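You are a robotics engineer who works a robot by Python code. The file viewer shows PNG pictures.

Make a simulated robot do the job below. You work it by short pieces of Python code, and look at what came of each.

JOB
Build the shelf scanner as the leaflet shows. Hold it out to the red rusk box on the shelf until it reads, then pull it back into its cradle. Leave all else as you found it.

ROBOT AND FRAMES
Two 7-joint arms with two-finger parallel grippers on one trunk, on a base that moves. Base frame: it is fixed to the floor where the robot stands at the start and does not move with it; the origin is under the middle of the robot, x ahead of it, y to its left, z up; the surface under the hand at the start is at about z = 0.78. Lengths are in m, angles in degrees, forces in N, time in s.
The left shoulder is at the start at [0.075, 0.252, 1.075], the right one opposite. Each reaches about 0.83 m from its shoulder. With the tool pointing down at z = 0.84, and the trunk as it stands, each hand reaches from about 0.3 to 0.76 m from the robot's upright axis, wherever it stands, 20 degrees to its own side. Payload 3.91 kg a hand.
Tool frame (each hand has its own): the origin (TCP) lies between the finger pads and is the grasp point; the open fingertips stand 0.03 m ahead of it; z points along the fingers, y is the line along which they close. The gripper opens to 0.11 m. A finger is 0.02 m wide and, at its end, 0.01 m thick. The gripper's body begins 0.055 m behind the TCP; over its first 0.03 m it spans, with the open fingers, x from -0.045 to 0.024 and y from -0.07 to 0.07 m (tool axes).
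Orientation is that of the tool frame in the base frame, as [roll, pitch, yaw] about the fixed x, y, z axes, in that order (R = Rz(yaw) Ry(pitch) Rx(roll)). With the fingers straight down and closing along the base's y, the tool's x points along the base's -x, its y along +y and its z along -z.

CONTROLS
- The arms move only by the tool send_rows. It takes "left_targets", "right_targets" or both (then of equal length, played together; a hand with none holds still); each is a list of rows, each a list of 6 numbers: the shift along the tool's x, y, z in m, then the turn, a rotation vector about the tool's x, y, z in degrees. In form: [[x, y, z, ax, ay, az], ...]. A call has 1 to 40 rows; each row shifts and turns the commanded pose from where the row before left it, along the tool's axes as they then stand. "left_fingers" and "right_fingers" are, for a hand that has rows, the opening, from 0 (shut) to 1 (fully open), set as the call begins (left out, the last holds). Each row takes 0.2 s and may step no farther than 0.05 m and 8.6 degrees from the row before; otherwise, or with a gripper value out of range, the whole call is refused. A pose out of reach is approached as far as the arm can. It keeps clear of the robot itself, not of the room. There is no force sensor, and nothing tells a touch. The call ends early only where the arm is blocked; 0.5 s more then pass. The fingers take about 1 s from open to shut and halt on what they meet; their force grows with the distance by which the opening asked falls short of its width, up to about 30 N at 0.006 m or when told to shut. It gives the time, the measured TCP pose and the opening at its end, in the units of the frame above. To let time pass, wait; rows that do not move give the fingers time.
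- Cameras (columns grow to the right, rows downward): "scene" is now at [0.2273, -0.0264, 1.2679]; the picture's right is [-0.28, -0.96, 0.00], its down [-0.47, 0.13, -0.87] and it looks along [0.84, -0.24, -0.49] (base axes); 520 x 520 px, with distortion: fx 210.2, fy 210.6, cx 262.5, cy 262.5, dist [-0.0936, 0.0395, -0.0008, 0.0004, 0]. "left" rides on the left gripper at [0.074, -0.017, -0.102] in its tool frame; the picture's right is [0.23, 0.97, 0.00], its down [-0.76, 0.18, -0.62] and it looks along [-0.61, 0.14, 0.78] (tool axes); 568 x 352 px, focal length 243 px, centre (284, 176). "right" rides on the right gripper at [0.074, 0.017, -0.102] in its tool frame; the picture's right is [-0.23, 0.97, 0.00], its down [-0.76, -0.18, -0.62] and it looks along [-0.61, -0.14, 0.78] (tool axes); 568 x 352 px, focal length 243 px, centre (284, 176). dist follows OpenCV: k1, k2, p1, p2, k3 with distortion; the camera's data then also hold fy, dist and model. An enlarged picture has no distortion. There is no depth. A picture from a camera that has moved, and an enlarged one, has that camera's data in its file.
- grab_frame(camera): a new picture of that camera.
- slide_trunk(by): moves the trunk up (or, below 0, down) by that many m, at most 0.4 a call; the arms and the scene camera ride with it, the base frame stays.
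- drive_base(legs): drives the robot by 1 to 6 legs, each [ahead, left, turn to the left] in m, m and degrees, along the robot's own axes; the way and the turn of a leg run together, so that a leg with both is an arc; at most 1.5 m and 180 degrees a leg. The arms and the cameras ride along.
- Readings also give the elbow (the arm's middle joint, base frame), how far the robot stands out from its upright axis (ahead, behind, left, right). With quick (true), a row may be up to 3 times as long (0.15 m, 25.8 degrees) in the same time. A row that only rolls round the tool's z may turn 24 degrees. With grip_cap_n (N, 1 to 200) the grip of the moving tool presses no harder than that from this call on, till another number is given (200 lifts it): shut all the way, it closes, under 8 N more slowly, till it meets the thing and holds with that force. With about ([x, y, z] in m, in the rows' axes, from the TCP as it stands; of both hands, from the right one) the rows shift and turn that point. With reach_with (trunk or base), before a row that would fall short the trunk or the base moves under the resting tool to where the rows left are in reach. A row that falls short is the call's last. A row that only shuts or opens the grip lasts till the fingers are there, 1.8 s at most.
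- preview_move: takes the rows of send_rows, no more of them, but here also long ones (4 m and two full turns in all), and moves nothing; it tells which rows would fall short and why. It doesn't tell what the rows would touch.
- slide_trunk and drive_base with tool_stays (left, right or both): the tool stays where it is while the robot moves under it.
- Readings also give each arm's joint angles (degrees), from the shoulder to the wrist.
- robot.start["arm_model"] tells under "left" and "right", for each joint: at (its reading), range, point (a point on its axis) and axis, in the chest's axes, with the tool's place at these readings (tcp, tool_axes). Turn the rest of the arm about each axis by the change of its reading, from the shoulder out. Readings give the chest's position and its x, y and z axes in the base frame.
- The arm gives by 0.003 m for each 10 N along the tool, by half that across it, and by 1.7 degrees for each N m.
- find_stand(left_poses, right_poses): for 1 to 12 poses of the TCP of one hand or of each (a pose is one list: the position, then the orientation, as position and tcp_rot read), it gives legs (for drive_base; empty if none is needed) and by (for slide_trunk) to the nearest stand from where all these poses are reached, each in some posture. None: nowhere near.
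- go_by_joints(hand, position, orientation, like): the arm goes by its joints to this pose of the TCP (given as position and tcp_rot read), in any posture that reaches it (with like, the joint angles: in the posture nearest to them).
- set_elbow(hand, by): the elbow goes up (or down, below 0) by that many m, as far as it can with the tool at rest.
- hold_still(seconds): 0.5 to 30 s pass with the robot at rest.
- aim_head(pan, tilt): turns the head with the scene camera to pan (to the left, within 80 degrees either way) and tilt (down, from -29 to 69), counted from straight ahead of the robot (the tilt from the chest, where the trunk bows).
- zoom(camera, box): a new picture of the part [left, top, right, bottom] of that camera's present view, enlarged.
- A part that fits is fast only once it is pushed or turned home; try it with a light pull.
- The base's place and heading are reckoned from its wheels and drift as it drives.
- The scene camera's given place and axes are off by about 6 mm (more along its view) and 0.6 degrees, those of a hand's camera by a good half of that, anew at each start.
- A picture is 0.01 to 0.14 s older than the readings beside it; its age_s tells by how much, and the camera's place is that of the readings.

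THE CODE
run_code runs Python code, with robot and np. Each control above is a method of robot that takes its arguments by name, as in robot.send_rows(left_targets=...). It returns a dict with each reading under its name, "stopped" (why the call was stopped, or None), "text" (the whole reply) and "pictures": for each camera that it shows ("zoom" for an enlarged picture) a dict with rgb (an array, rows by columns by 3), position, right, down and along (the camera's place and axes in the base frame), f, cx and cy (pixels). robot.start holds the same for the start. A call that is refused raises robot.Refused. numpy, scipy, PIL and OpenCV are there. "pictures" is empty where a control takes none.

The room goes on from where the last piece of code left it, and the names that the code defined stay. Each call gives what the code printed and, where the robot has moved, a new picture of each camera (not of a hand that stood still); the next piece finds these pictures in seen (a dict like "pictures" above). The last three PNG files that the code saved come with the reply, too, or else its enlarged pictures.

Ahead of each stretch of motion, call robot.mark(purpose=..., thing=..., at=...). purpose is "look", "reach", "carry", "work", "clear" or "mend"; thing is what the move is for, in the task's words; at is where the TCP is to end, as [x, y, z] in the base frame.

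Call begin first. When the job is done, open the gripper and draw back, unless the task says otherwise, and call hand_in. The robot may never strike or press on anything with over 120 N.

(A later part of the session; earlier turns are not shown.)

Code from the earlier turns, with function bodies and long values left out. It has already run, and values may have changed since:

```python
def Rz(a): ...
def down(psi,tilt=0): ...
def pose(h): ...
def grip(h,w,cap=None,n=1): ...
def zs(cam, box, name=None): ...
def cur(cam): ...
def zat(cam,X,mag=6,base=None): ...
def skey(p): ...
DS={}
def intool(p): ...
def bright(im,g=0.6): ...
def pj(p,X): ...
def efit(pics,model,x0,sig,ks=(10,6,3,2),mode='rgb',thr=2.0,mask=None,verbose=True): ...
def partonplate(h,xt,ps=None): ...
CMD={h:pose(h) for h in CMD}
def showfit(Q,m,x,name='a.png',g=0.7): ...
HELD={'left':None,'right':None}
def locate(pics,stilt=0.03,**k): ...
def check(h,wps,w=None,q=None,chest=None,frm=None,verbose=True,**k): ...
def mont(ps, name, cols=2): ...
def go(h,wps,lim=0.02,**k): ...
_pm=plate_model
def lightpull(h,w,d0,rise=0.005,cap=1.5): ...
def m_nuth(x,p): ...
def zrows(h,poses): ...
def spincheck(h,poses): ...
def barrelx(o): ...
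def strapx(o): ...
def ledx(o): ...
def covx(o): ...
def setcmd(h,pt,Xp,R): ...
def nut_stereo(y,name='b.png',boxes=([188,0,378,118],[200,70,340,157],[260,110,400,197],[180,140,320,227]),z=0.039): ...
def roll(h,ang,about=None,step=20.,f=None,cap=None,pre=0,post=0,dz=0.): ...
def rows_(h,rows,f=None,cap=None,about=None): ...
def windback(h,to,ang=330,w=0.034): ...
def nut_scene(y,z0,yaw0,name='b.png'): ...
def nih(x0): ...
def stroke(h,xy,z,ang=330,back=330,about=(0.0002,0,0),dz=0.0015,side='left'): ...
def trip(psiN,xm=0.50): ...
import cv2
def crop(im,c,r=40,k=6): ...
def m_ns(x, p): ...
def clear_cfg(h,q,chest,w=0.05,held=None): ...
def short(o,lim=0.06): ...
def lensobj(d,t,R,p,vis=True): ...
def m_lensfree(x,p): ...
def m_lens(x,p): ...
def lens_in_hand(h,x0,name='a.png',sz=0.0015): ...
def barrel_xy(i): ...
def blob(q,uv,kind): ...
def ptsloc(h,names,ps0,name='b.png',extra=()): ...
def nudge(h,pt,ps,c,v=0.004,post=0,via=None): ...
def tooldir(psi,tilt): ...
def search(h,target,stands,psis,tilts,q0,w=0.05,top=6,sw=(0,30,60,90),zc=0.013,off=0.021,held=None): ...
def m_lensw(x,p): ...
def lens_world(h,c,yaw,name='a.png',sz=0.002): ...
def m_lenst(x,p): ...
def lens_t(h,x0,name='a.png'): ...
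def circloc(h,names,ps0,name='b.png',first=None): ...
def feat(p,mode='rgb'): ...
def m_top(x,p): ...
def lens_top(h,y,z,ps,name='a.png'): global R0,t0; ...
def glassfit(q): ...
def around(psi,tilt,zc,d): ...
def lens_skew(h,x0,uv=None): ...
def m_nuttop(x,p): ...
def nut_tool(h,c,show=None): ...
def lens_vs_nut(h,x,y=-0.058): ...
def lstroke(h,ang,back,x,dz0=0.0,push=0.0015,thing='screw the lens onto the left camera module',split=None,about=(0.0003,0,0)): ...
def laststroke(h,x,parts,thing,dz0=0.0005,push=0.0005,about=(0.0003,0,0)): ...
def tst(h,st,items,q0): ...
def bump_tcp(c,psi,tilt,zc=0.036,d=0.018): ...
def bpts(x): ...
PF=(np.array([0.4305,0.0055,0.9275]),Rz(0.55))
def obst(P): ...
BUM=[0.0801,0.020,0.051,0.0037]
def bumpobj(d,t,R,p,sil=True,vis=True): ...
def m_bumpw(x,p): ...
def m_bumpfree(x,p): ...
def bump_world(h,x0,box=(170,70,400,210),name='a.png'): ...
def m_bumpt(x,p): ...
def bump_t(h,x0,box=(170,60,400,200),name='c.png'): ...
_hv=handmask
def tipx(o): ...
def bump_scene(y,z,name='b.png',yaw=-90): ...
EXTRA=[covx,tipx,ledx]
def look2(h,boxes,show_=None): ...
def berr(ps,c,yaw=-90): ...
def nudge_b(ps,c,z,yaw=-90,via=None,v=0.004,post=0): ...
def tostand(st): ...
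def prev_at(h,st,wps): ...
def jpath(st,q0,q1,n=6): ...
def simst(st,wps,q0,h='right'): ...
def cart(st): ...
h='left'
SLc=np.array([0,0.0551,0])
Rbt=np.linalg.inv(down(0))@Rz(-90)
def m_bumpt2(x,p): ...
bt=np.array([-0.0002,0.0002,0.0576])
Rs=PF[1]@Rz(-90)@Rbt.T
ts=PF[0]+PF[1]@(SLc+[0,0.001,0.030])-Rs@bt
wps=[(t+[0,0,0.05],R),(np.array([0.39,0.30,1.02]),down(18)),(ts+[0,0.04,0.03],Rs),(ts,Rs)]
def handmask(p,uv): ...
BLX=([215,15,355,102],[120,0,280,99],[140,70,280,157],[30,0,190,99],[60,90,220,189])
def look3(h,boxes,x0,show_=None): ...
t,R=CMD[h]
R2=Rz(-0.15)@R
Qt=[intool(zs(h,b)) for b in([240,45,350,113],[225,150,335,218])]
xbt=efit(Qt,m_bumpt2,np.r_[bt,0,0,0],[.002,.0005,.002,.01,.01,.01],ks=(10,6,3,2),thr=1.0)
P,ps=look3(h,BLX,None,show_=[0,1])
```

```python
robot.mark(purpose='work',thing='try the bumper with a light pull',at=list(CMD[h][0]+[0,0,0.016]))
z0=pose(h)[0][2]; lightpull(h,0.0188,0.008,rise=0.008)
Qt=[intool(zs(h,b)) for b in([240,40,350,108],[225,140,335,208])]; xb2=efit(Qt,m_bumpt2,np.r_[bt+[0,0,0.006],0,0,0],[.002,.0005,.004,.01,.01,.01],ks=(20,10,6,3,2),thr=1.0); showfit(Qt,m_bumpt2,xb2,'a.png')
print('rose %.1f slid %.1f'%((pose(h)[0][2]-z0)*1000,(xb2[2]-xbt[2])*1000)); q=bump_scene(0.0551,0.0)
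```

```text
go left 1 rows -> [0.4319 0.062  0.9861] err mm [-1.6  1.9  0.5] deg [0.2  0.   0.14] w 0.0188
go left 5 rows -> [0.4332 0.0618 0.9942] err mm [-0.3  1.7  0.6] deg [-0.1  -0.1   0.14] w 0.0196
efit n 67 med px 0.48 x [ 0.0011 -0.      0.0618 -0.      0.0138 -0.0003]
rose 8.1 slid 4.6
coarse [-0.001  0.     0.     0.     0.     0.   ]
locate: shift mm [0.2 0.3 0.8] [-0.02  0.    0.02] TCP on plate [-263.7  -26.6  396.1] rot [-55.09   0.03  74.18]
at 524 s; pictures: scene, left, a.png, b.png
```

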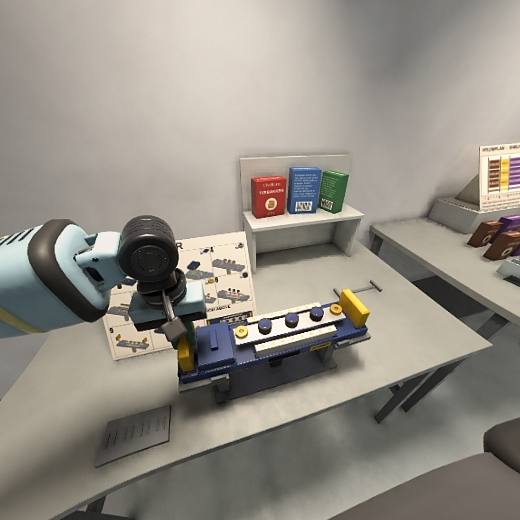

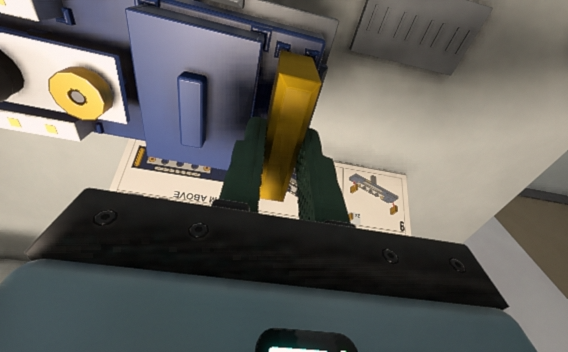

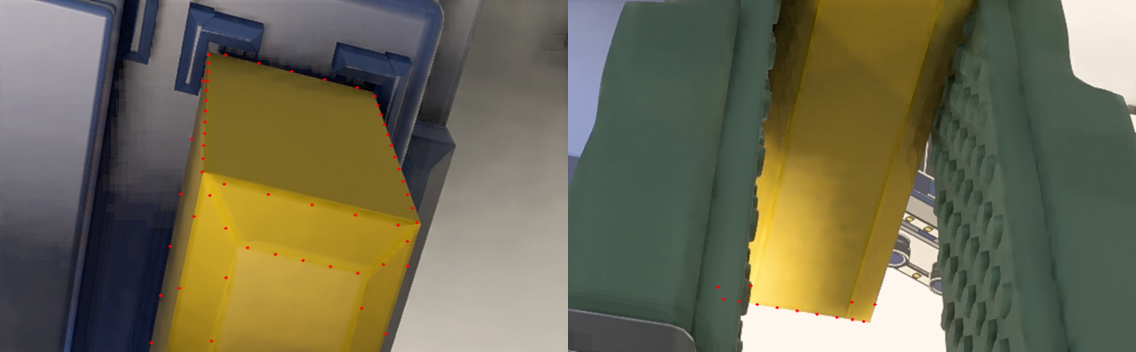

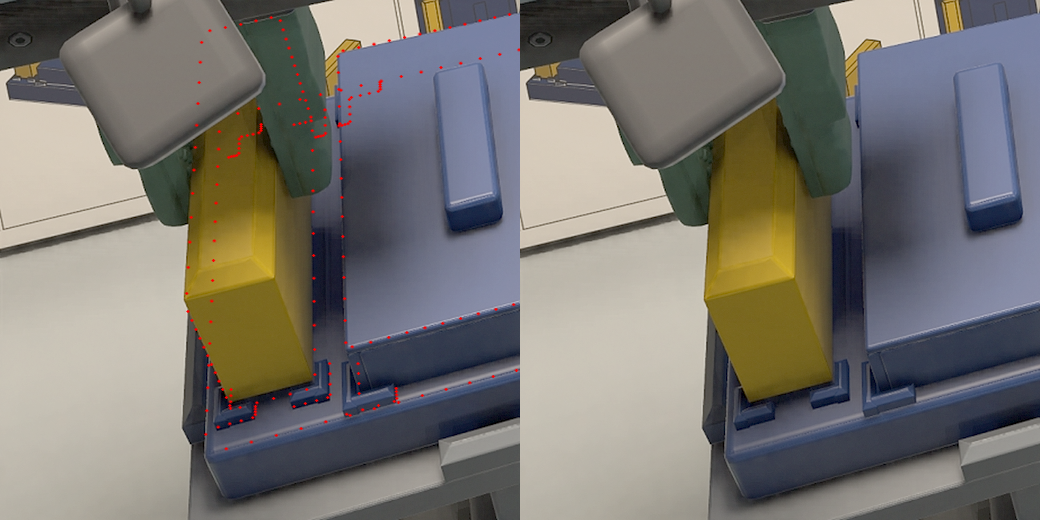

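```python
robot.mark(purpose='mend',thing='press the left bumper home again',at=list(CMD[h][0]-[0,0,0.004]))
grip(h,0.0,cap=200); t,R=CMD[h]
go(h,[(t+[-0.0003,0,-0.0035-0.0115],R)],v=0.003,post=2)
Qt=[intool(zs(h,b)) for b in([240,40,350,108],[225,140,335,208])]; xbt=efit(Qt,m_bumpt2,xb2,[.002,.0005,.003,.01,.01,.01],ks=(14,10,6,3,2),thr=1.0); showfit(Qt,m_bumpt2,xbt,'c.png')
P,ps=look3(h,BLX,None,show_=[0,1]); print(partonplate(h,xbt[:3],ps)); q=bump_scene(0.0551,0.0)
```

```text
grip left 0.0188 [0.4335, 0.0616, 0.9943] None
go left 9 rows -> [0.4326 0.0619 0.9893] err mm [-0.6  1.8 10.7] deg [-0.2  -0.3   0.24] w 0.0188
efit n 71 med px 0.41 x [ 0.0009  0.      0.0618 -0.0007 -0.0007 -0.0002]
locate: shift mm [ 0.2 -0.4 -0.2] [-0.   -0.    0.57] TCP on plate [-0.2 54.9 61.5] rot [-0.19 -0.15  0.32]
[-0.96 54.71 -0.29]
coarse [-0.001  0.     0.     0.     0.     0.   ]
locate: shift mm [3.3 1.7 2.7] [-0.14  0.45 -0.08] TCP on plate [-262.4  -25.4  398.3] rot [-54.76   0.23  74.08]
at 526 s; pictures: scene, left, c.png, a.png, b.png
```

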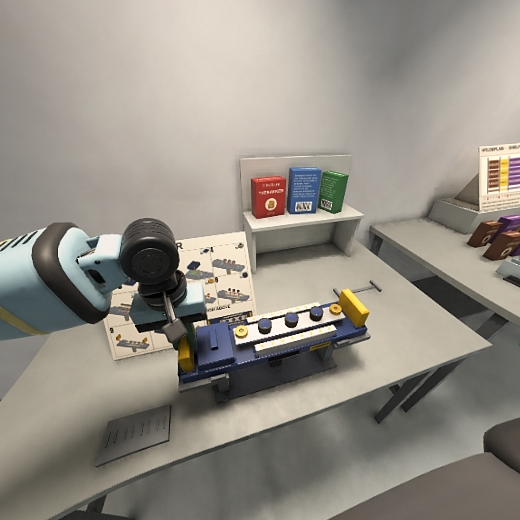

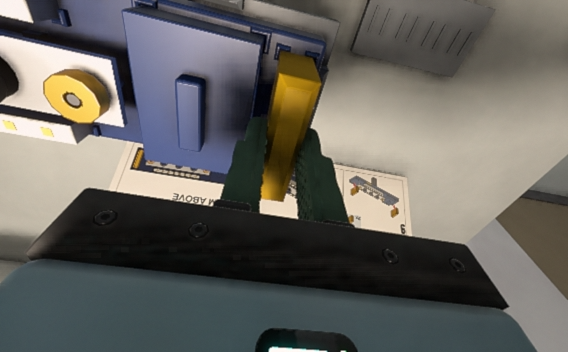

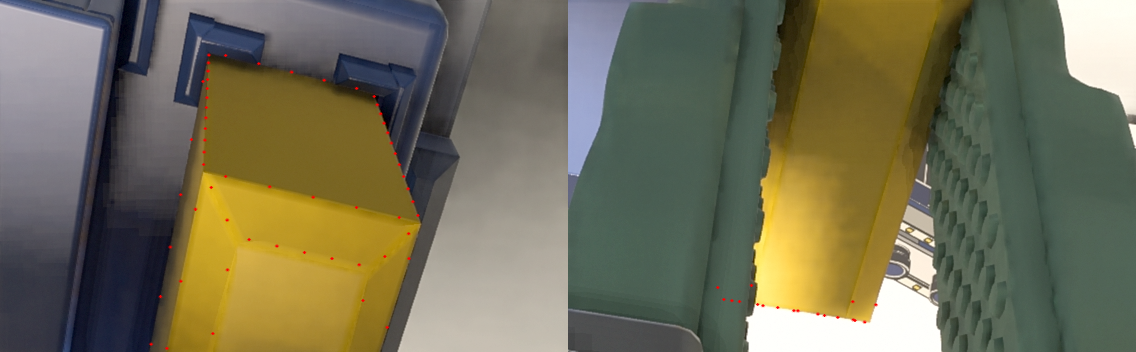

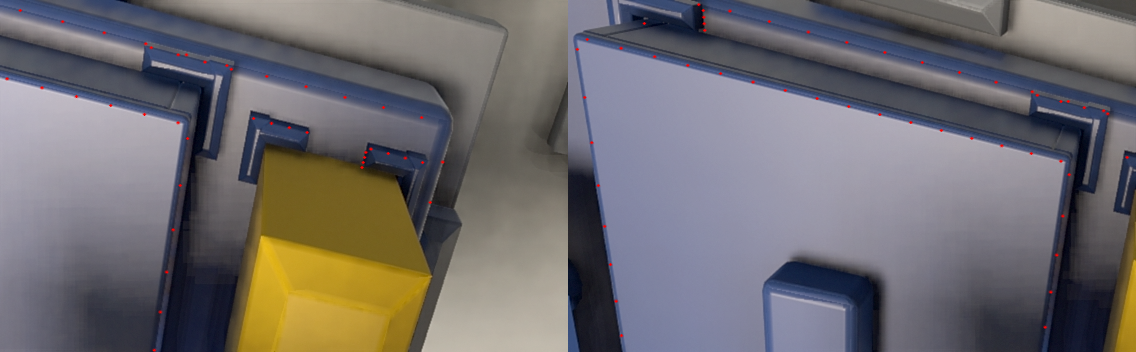

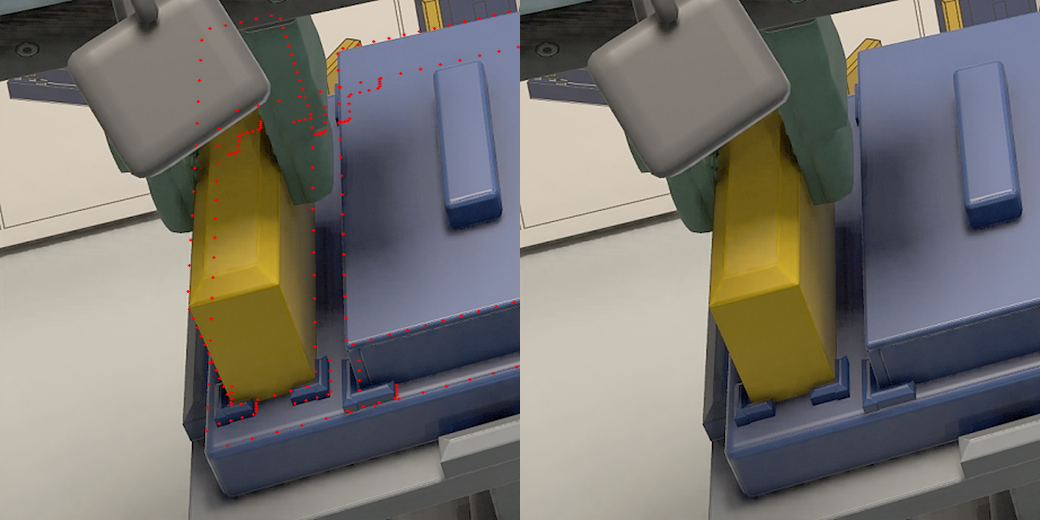

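```python
robot.mark(purpose='work',thing='try the bumper with a light pull',at=list(CMD[h][0]+[0,0,0.017]))
t,R=CMD[h]; go(h,[(t+[0,0,0.0103],None)],v=0.012); z0=pose(h)[0][2]
go(h,[(t+[0,0,0.0103+0.0065],None)],v=0.003,cap=1.5,f=0.0138,pre=2)
Qt=[intool(zs(h,b)) for b in([240,36,350,104],[225,135,335,203])]; xb2=efit(Qt,m_bumpt2,xbt+[0,0,0.005,0,0,0],[.002,.0005,.004,.01,.01,.01],ks=(20,10,6,3,2),thr=1.0); showfit(Qt,m_bumpt2,xb2,'a.png')
print('rose %.1f slid %.1f'%((pose(h)[0][2]-z0)*1000,(xb2[2]-xbt[2])*1000)); q=bump_scene(0.0551,0.0)
```

```text
go left 1 rows -> [0.4329 0.0617 0.9896] err mm [-0.3  1.6  0.7] deg [-0.1  -0.1   0.14] w 0.0188
go left 6 rows -> [0.4321 0.0626 0.9949] err mm [-1.1  2.5 -0.5] deg [-0.1  -0.1   0.14] w 0.02
efit n 67 med px 0.57 x [ 0.0007  0.0013  0.062   0.0077  0.0054 -0.0396]
rose 5.3 slid 0.2
coarse [-0.001  0.     0.     0.     0.     0.   ]
locate: shift mm [0.2 0.9 0.7] [-0.08  0.01 -0.01] TCP on plate [-263.8  -26.1  396. ] rot [-55.1    0.08  74.15]
at 528 s; pictures: scene, left, a.png, b.png
```

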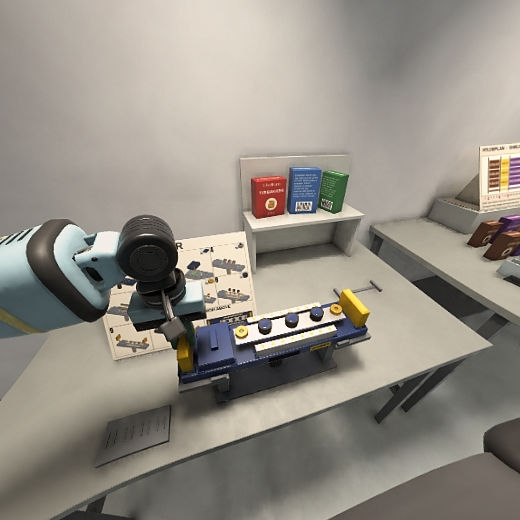

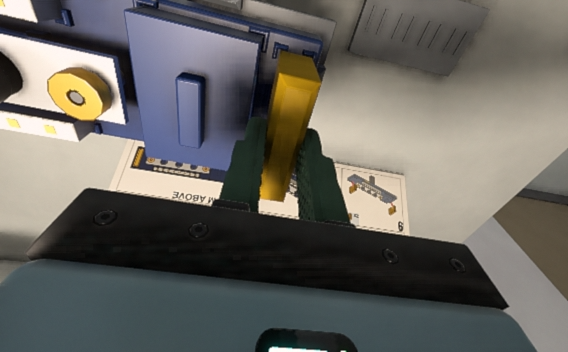

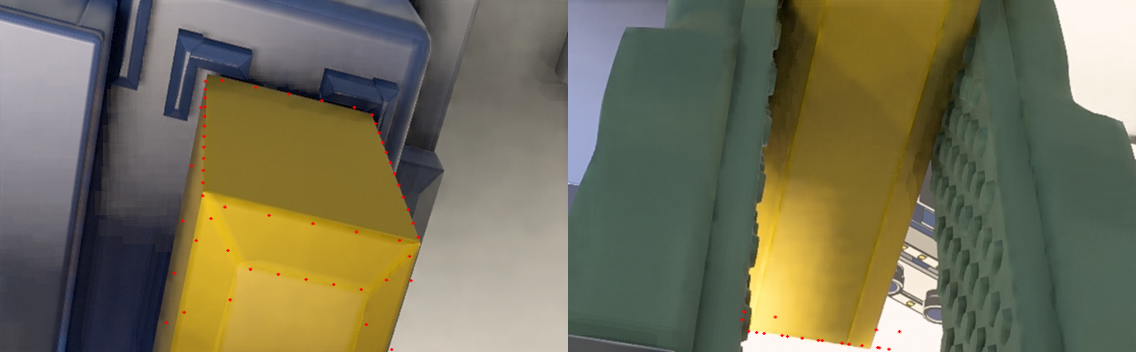

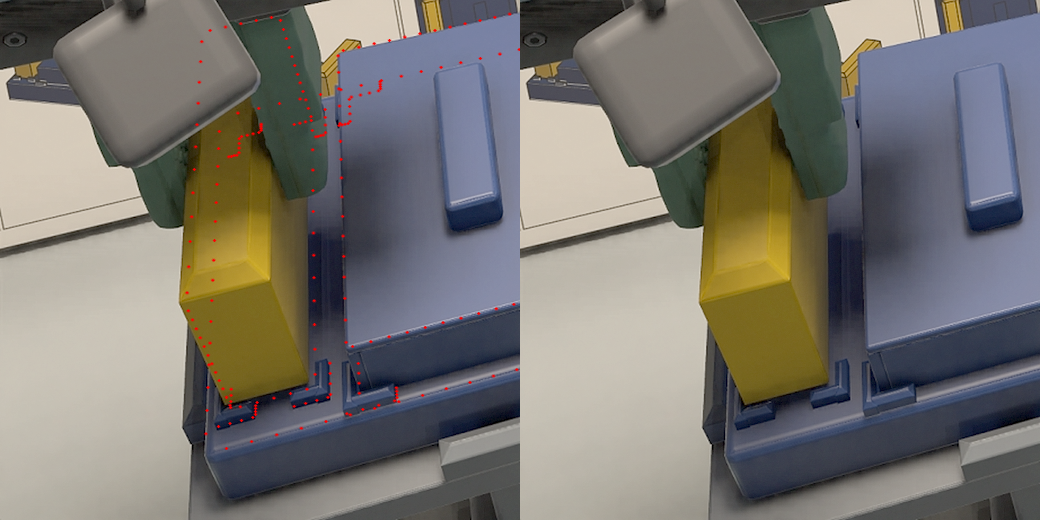

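```python
import inspect
print(pose('left'), PF, SLc, bt, xbt if 'xbt' in globals() else None)
```

```text
(array([0.4321, 0.0626, 0.9949]), array([[-1.    , -0.0035,  0.0018],
       [-0.0035,  1.    , -0.0017],
       [-0.0017, -0.0017, -1.    ]])) (array([0.4338, 0.0052, 0.9275]), array([[ 1.   , -0.009,  0.   ],
       [ 0.009,  1.   ,  0.   ],
       [ 0.   ,  0.   ,  1.   ]])) [0.     0.0551 0.    ] [-0.0002  0.0002  0.0576] [ 0.0009  0.      0.0618 -0.0007 -0.0007 -0.0002]
at 528 s; pictures: none, as the robot has not moved
```

```python
a=robot.grab_frame(camera='scene')['pictures']['scene']; b=robot.grab_frame(camera='left')['pictures']['left']
from PIL import Image
Image.fromarray(a['rgb']).resize((1040,1040),Image.LANCZOS).save('a.png')
Image.fromarray(b['rgb']).resize((1136,704),Image.LANCZOS).save('b.png')
q1=zat('scene',PF[0]+PF[1]@[0,0.055,0.02],mag=6); q2=zat('scene',PF[0]+PF[1]@[0,-0.327,0.02],mag=6)
mont([bright(q1['rgb'],0.6),bright(q2['rgb'],0.6)],'c.png')
print(BUM)
```

```text
[0.0801, 0.02, 0.051, 0.0037]
at 528 s; pictures: a.png, b.png, c.png
```

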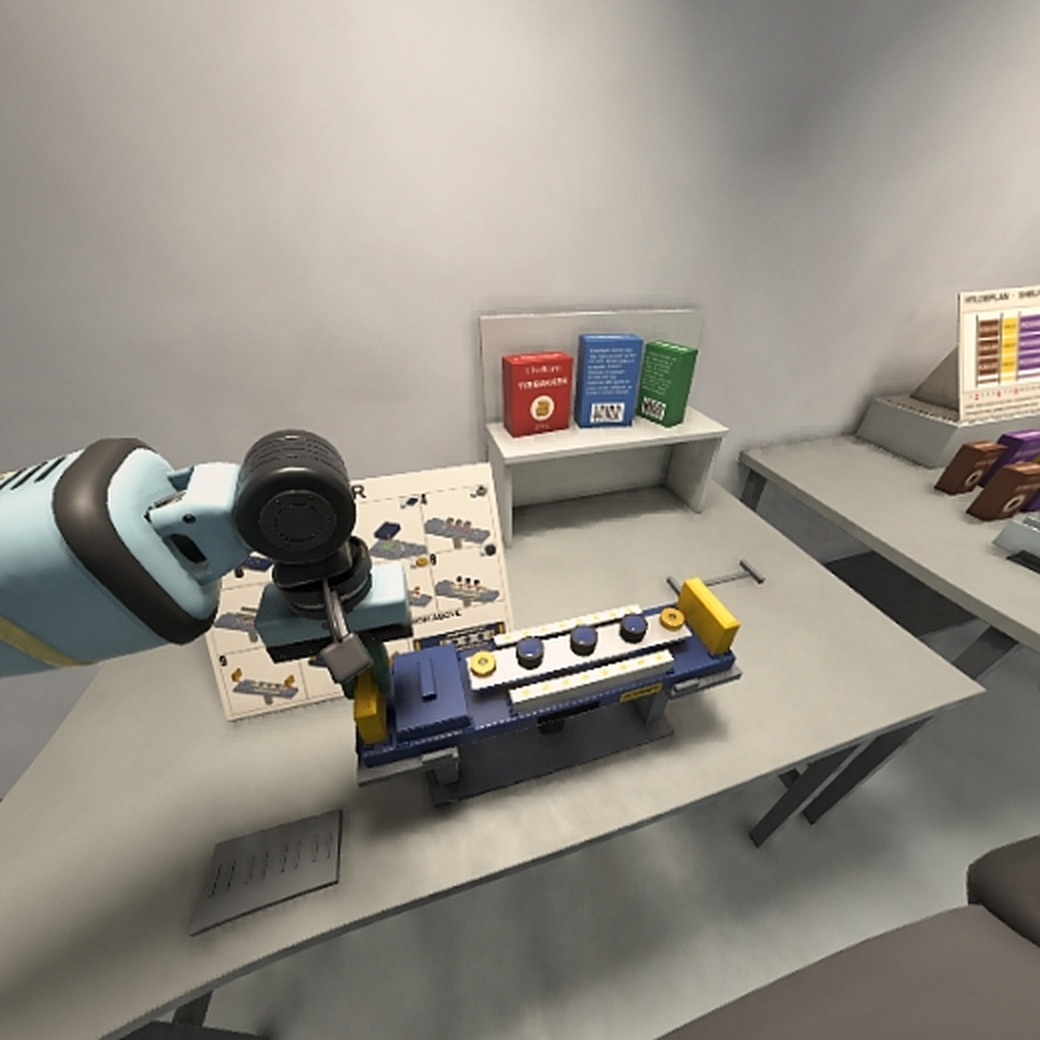

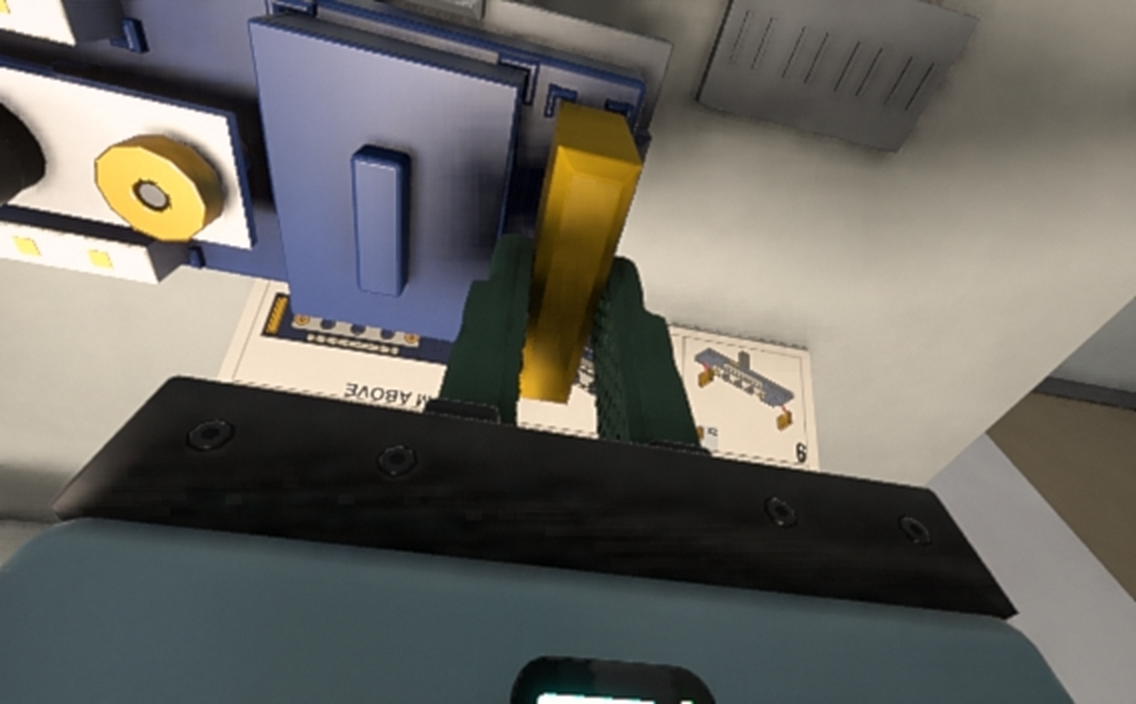

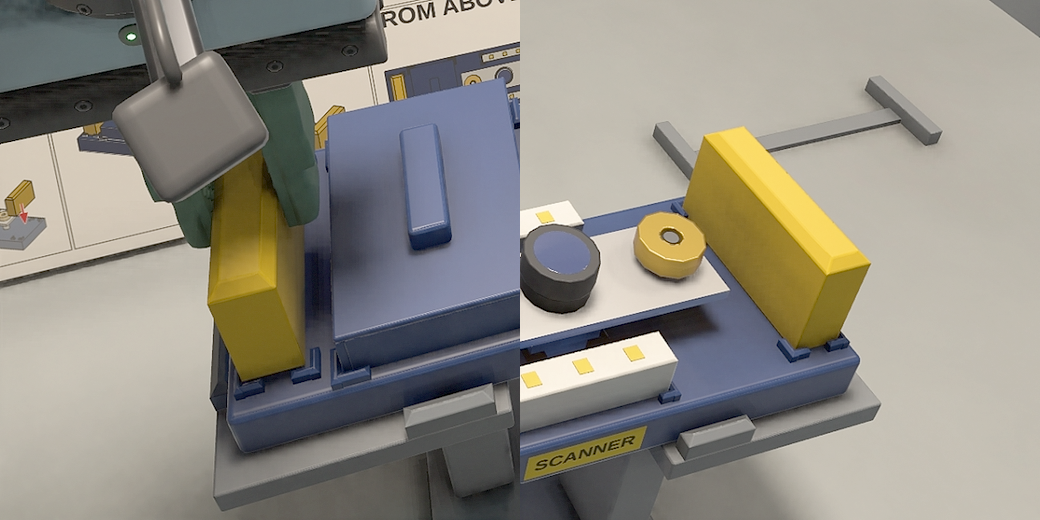

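```python
h='left'
curL=cur('left')
Q=[intool(zs('left',b)) for b in ([240,40,350,108],[225,140,335,208])]
xb3=efit(Q,m_bumpt2,[0.0008,0,0.062,0,0,0],[0.003,0.0003,0.003,0.002,0.03,0.002],ks=(12,8,4,2))
showfit(Q,m_bumpt2,xb3,'a.png')
bt=xb3[:3].copy()
P,ps=look3(h,BLX,None,show_=[0,1,2,3])
berr(ps,SLc)
print(CMD['left'][0],pose('left')[0],PF[0])
```

```text
efit n 64 med px 0.35 x [ 0.0008 -0.0001  0.0617  0.0023 -0.004  -0.0004]
locate: shift mm [-0.4 -0.2 -0.5] [-0.    0.    0.35] TCP on plate [-0.8 56.6 66.8] rot [-0.07 -0.06  0.04]
bumper off seat [-1.53  1.3   5.04] turned [-0.07 -0.06  0.04]
[0.4332 0.0601 0.9954] [0.4321 0.0626 0.9949] [0.4338 0.0052 0.9275]
at 528 s; pictures: a.png
```

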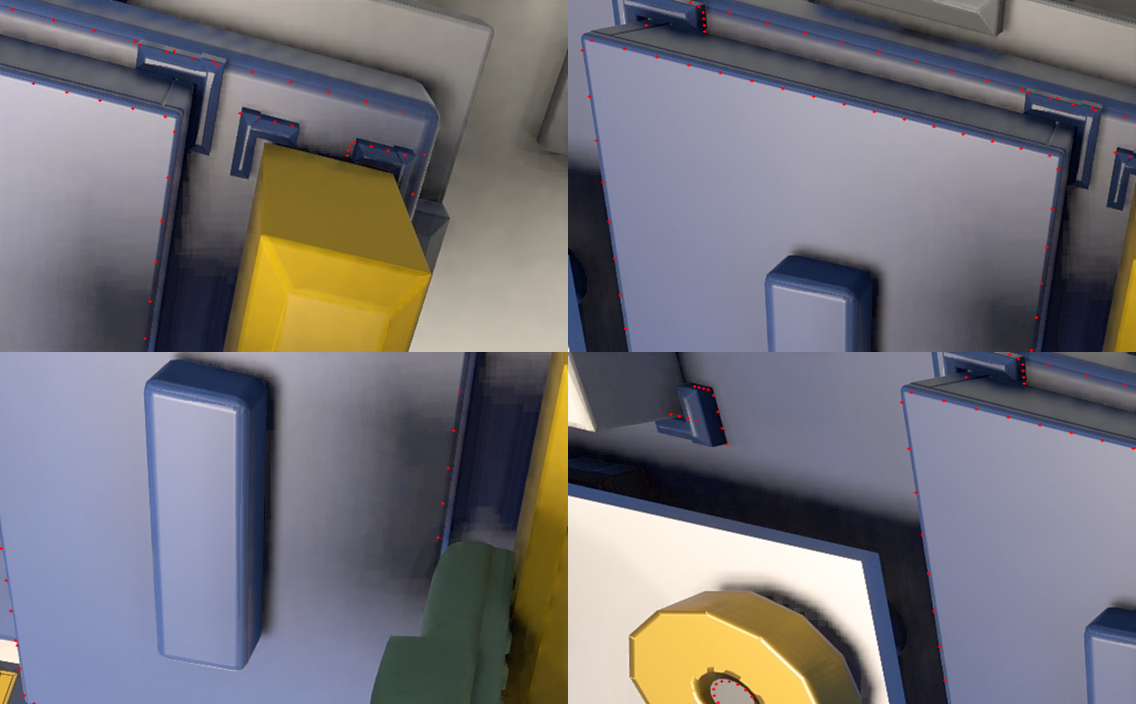

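```python
h='left'
robot.mark(purpose='mend',thing='left bumper',at=[0.4338,0.0605,0.9892])
e,a=berr(ps,SLc); t,R=CMD[h]
d=PF[1]@(np.array([0.0002,0,0.0015])-e/1000)
go(h,[(t+[d[0],d[1],-0.0005],None),(t+d,None)],v=0.006,blend=0.001,f=0,cap=200,pre=1)
P,ps=look3(h,BLX,None,show_=[0,1,2,3])
curL=cur('left')
Q=[intool(zs('left',b)) for b in ([240,40,350,108],[225,140,335,208])]
xb3=efit(Q,m_bumpt2,xb3,[0.003,0.0003,0.003,0.002,0.03,0.002],ks=(12,8,4,2)); bt=xb3[:3].copy()
berr(ps,SLc)
q=bump_scene(0.0551,0.0015,'b.png')
```

```text
bumper off seat [-1.53  1.3   5.04] turned [-0.07 -0.06  0.04]
go left 2 rows -> [0.4339 0.0625 0.9919] err mm [-1.1  3.7  0. ] deg [ 0.1  -0.1   0.14] w 0.0186
locate: shift mm [-0.1 -1.1  0.6] [-0.   -0.    0.61] TCP on plate [ 0.4 54.6 64.4] rot [ 0.18 -0.03  0.29]
efit n 65 med px 0.41 x [ 0.0008 -0.0002  0.0617  0.0026 -0.004  -0.    ]
bumper off seat [-0.36 -0.43  2.72] turned [ 0.18 -0.03  0.29]
coarse [-0.001  0.     0.     0.     0.     0.   ]
locate: shift mm [2.5 1.3 2.5] [-0.1   0.35 -0.06] TCP on plate [-262.1  -25.3  397.9] rot [-54.8    0.2   74.11]
at 529 s; pictures: scene, a.png, b.png
```

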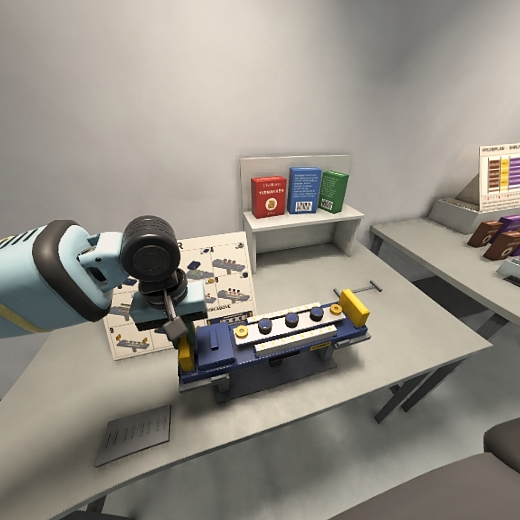

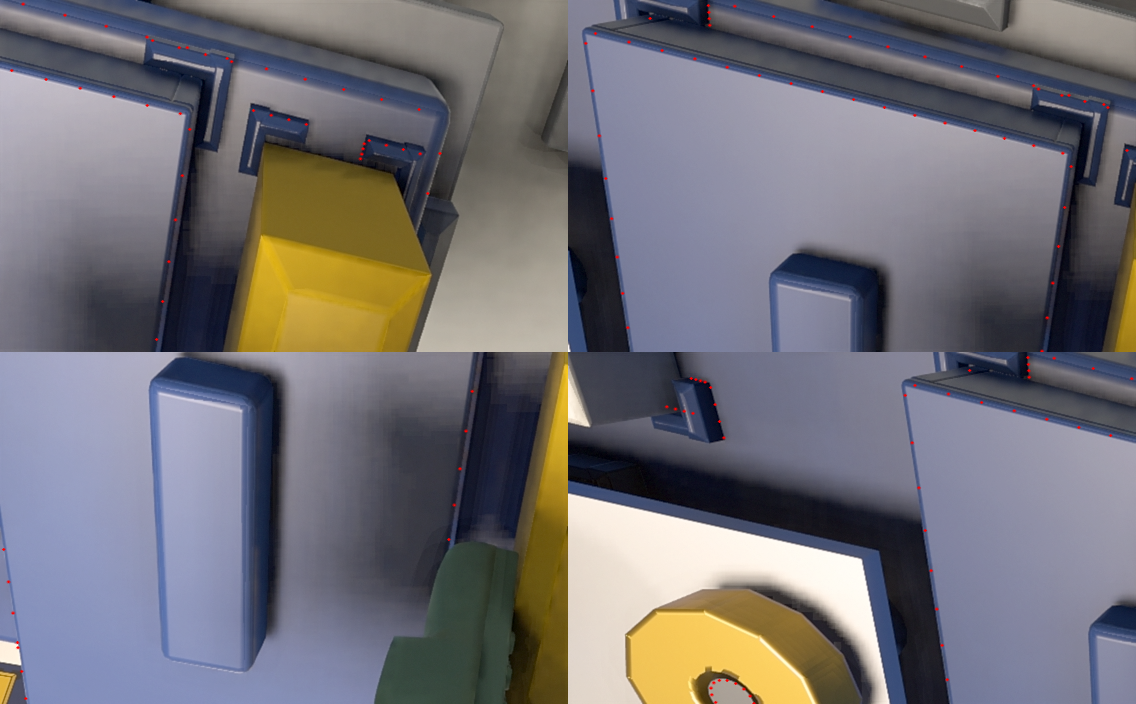

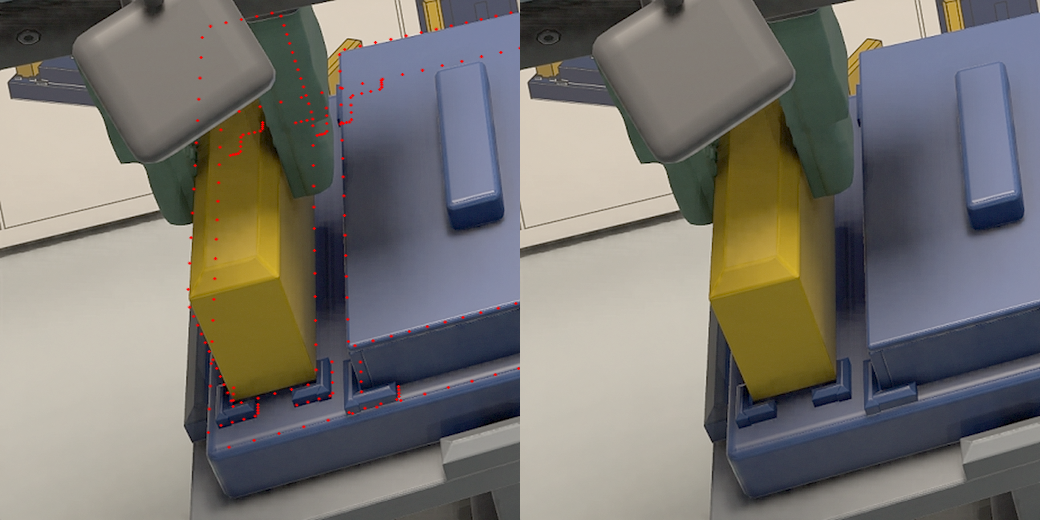

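```python
h='left'
robot.mark(purpose='work',thing='left bumper',at=[0.4338,0.0605,0.9892])
t0,R0=CMD[h]; tb0=t0.copy()
R2=Rz(-0.2)@R0
go(h,[(t0+[0.0004,0.0004,-0.003],R2),(t0+[0.0004,0.0004,-0.0165],R2)],v=0.01,blend=0.001,post=4)
P,ps=look3(h,BLX,None,show_=[0,1,2,3])
curL=cur('left')
Q=[intool(zs('left',b)) for b in ([240,40,350,108],[225,140,335,208])]
xb3=efit(Q,m_bumpt2,xb3,[0.003,0.0003,0.004,0.002,0.03,0.002],ks=(16,12,8,4,2)); bt=xb3[:3].copy()
berr(ps,SLc)
q=bump_scene(0.0551,0.0,'b.png')
```

```text
go left 7 rows -> [0.4336 0.0606 0.9895] err mm [-1.8  1.4 14.1] deg [ 0.1  -0.4   0.04] w 0.0186
locate: shift mm [-0.1 -0.3 -1. ] [-0.   -0.    0.54] TCP on plate [ 0.5 54.6 60.1] rot [ 0.17 -0.38 -0.03]
efit n 60 med px 0.31 x [ 0.0017 -0.0001  0.0601  0.0017  0.0129 -0.003 ]
bumper off seat [-0.87 -0.51  0.  ] turned [ 0.17 -0.38 -0.03]
coarse [-0.001  0.     0.     0.     0.     0.   ]
locate: shift mm [3.1 1.5 2.6] [-0.14  0.43 -0.06] TCP on plate [-263.3  -25.1  398.3] rot [-54.81   0.23  74.11]
at 531 s; pictures: scene, left, a.png, b.png
```

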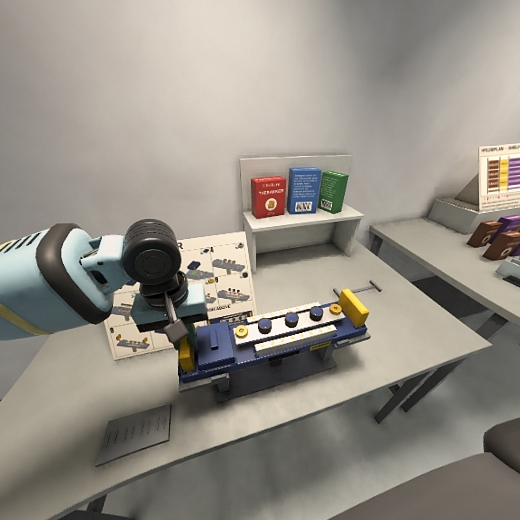

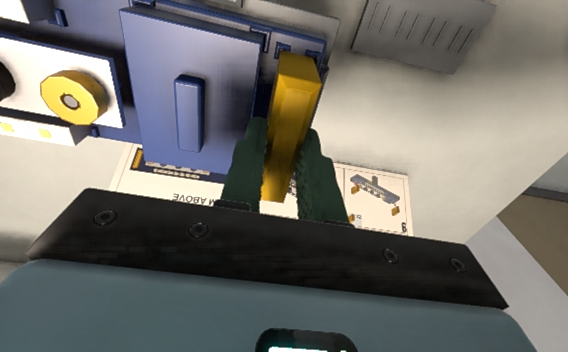

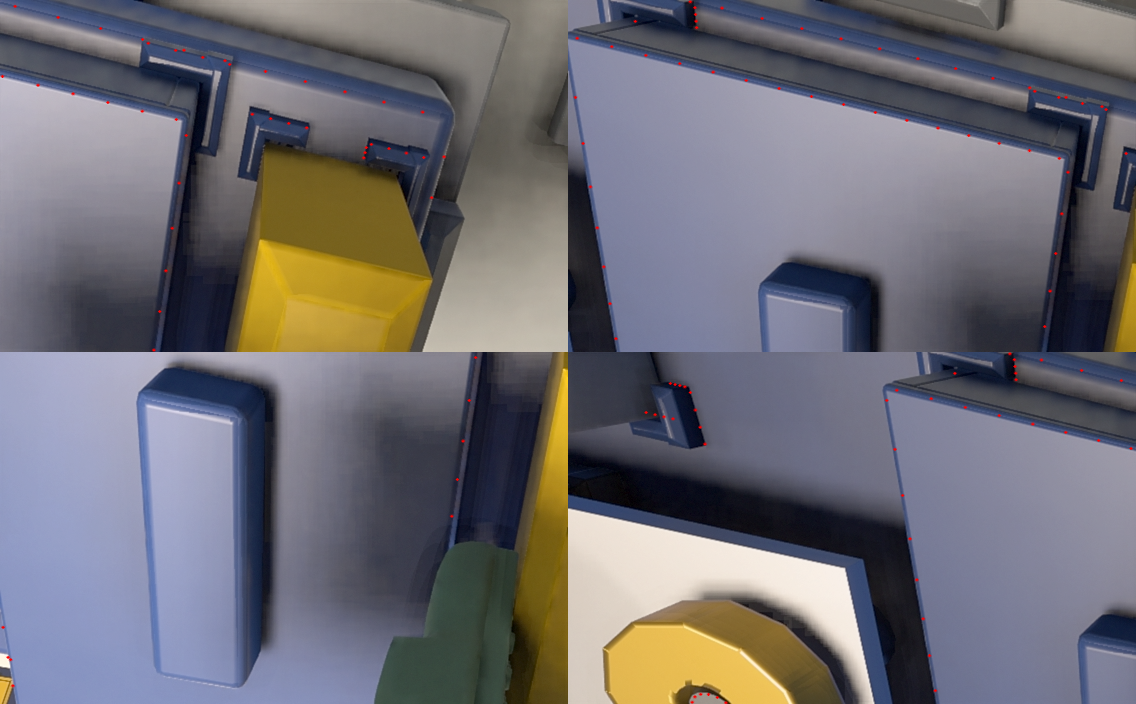

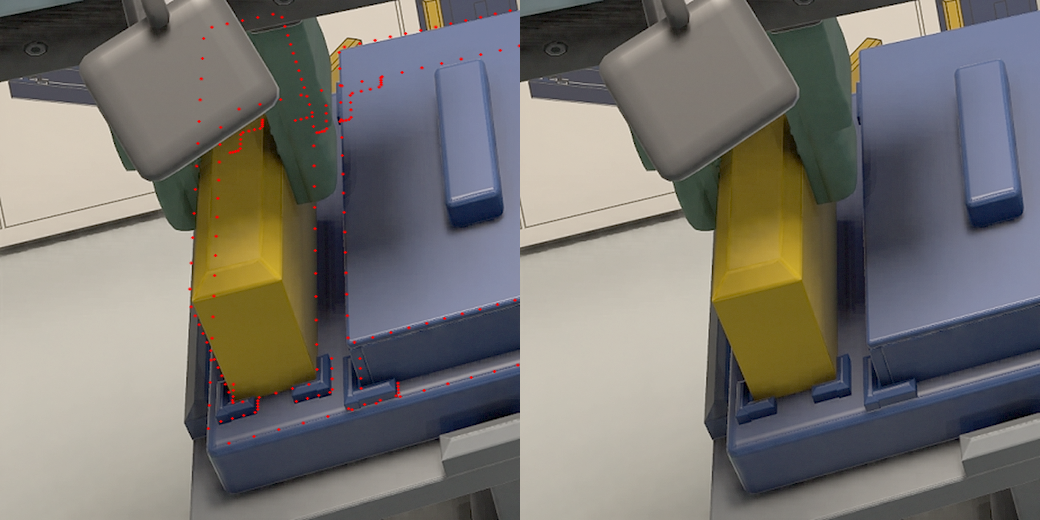

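```python
h='left'
robot.mark(purpose='work',thing='left bumper',at=[0.4338,0.0605,0.9945])
lightpull(h,0.020,0.0135,rise=0.005)
P,ps=look3(h,BLX,None,show_=[0,1,2,3])
curL=cur('left')
Q=[intool(zs('left',b)) for b in ([240,40,350,108],[225,140,335,208])]
best=[]
for z0 in (0.060,0.063,0.066):
    x=efit(Q,m_bumpt2,[0.001,0,z0,0,0,0],[0.003,0.0003,0.004,0.002,0.03,0.002],ks=(16,12,8,4,2)); best.append(x)
xb3=best[1]; bt=xb3[:3].copy()
berr(ps,SLc)
q=bump_scene(0.0551,0.0,'b.png')
```

```text
go left 3 rows -> [0.4355 0.0604 0.9891] err mm [0.1 1.2 0.2] deg [ 0.4   0.1  -0.06] w 0.0186
go left 4 rows -> [0.4338 0.0609 0.9926] err mm [-1.6  1.7 -1.3] deg [0.2  0.2  0.24] w 0.0198
locate: shift mm [ 0.2 -0.8  0.5] [-0.   -0.    0.46] TCP on plate [ 0.9 54.5 65.5] rot [0.21 0.26 0.02]
efit n 61 med px 0.34 x [ 0.0021  0.      0.0604 -0.0021  0.023  -0.0022]
efit n 61 med px 0.34 x [ 0.0021  0.      0.0604 -0.0021  0.023  -0.0022]
efit n 56 med px 0.28 x [ 0.0024 -0.      0.0589 -0.0007  0.0327 -0.0022]
bumper off seat [-1.44 -0.29  5.14] turned [0.21 0.26 0.02]
coarse [-0.001  0.     0.     0.     0.     0.   ]
locate: shift mm [0.1 0.2 0.8] [-0.01  0.    0.04] TCP on plate [-264.1  -26.7  396.7] rot [-55.09   0.02  74.21]
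at 533 s; pictures: scene, left, a.png, b.png
```

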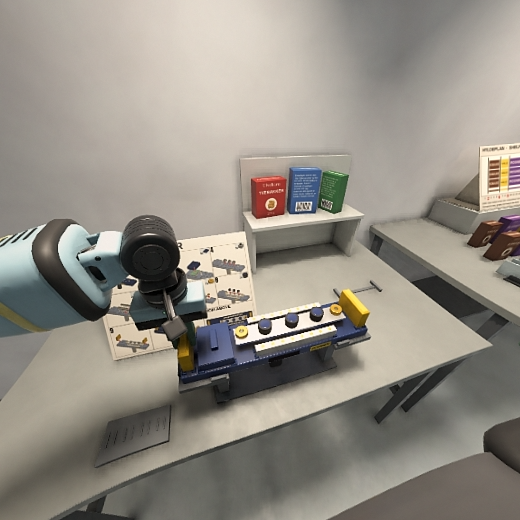

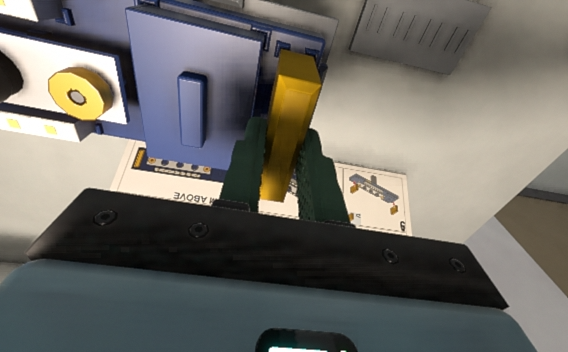

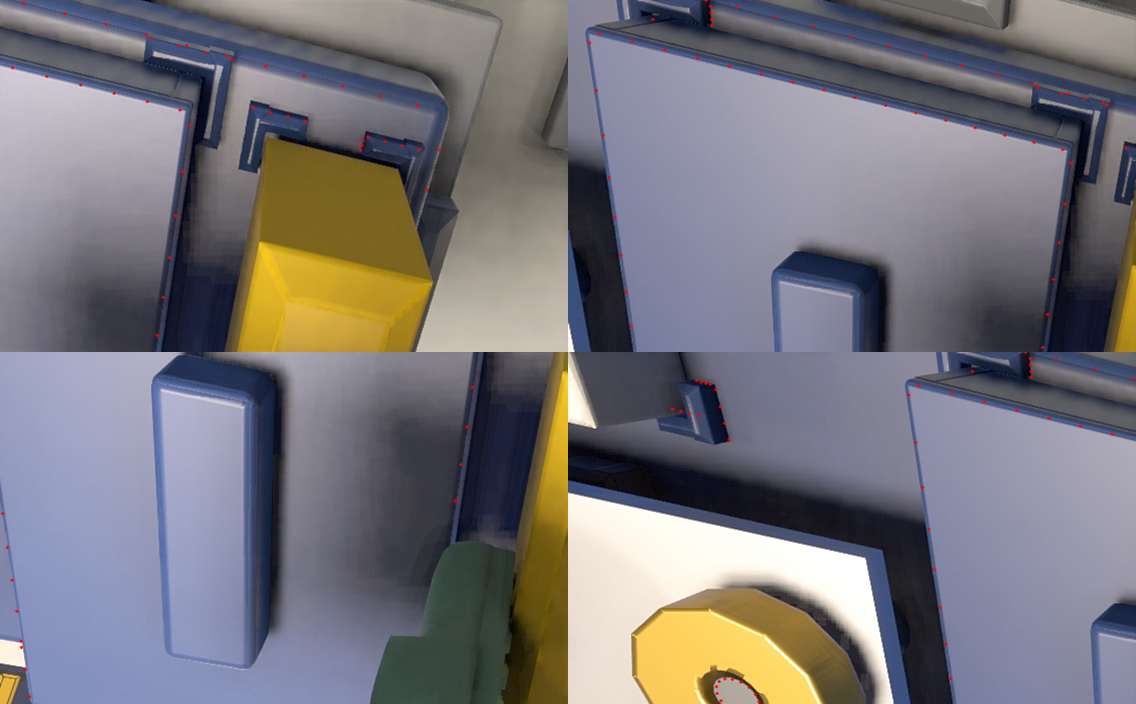

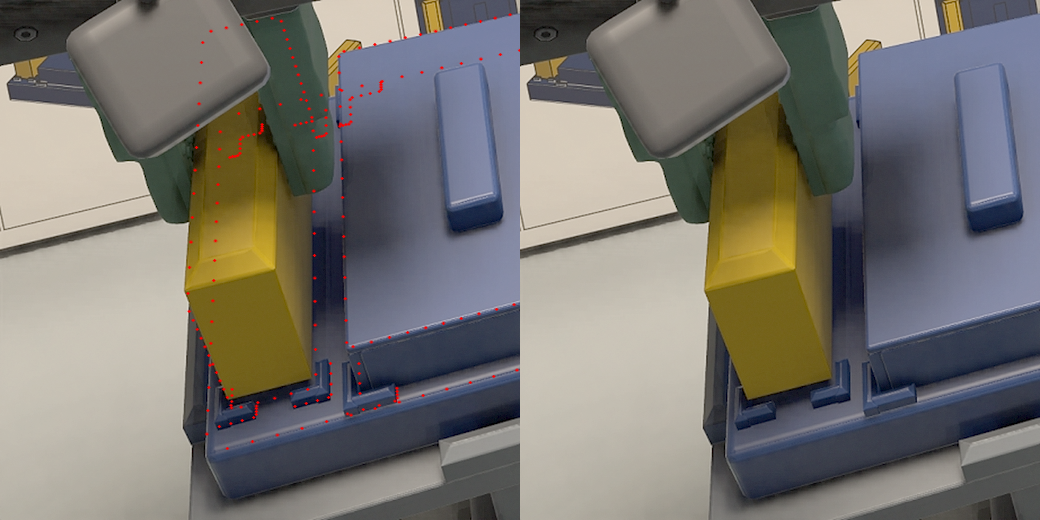

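```python
q1=zs('left',[335,165,415,240]); q2=zs('left',[115,130,235,205])
mont([np.ascontiguousarray(q1['rgb'][::-1,::-1]),np.ascontiguousarray(q2['rgb'][::-1,::-1])],'a.png')
q3=zs('scene',[100,300,170,370]); q4=zs('scene',[195,285,265,355]); q5=zs('scene',[195,230,265,300]); q6=zs('scene',[320,280,380,340])
mont([q3['rgb'],q4['rgb'],q5['rgb'],q6['rgb']],'b.png')
print([f.__name__ for f in EXTRA]); 
```

```text
['covx', 'tipx', 'ledx']
at 533 s; pictures: a.png, b.png
```

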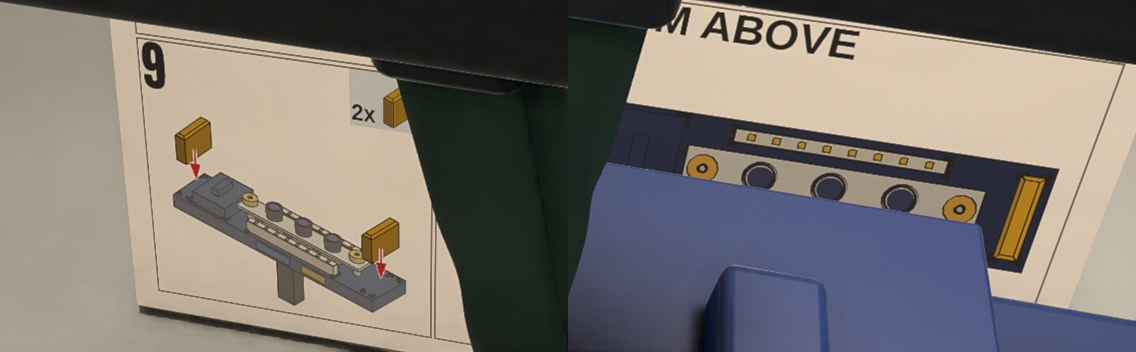

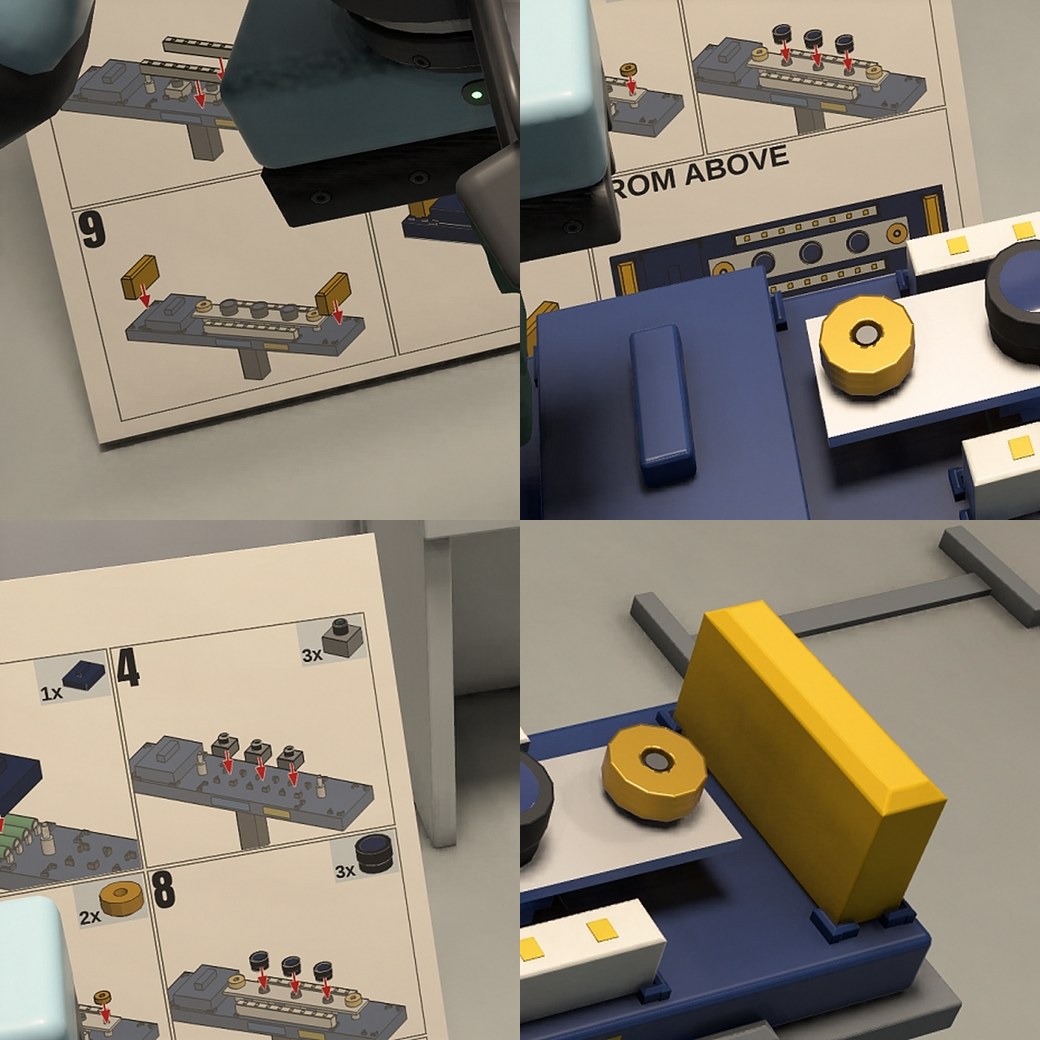

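```python
import linecache
print(lightpull.__code__.co_filename, nudge.__code__.co_filename, bump_scene.__code__.co_filename)
mine=[k for k in linecache.cache if k.startswith(lightpull.__code__.co_filename[:4])]
print(len(mine), mine[:3], mine[-3:])
```

```text
code113 code179 code242
272 ['code0', 'code1', 'code2'] ['code269', 'code270', 'code271']
at 533 s; pictures: none, as the robot has not moved
```

```python
def raw(cam,box): return zs(cam,box)
g1=raw('left',[268,34,298,53]); g2=raw('left',[297,42,327,61])
g0=raw('left',[262,28,332,72])
mont([bright(g0['rgb'],0.55),bright(g1['rgb'],0.55),bright(g2['rgb'],0.55),bright(raw('left',[240,20,280,45])['rgb'],0.55)],'a.png')
s1=zat('scene',PF[0]+PF[1]@[-0.04,0.055,0.003],mag=20); s2=zat('scene',PF[0]+PF[1]@[-0.04,-0.327,0.003],mag=24)
mont([bright(s1['rgb'],0.55),bright(s2['rgb'],0.55)],'b.png')
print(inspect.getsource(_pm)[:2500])
```

```text
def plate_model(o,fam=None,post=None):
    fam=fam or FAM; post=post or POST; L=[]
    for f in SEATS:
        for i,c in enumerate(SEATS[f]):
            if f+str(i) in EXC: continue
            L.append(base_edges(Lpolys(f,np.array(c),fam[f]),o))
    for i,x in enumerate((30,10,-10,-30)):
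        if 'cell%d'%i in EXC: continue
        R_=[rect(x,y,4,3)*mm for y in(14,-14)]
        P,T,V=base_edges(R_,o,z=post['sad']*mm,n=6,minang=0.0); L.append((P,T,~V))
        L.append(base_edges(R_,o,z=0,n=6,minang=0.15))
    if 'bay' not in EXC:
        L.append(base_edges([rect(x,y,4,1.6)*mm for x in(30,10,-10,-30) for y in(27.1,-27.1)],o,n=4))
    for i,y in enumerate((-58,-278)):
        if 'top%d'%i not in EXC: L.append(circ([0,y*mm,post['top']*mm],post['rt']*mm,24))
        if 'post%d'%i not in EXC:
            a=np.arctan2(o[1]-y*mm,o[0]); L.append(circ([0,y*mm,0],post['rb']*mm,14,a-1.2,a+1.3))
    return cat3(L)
at 533 s; pictures: a.png, b.png
```

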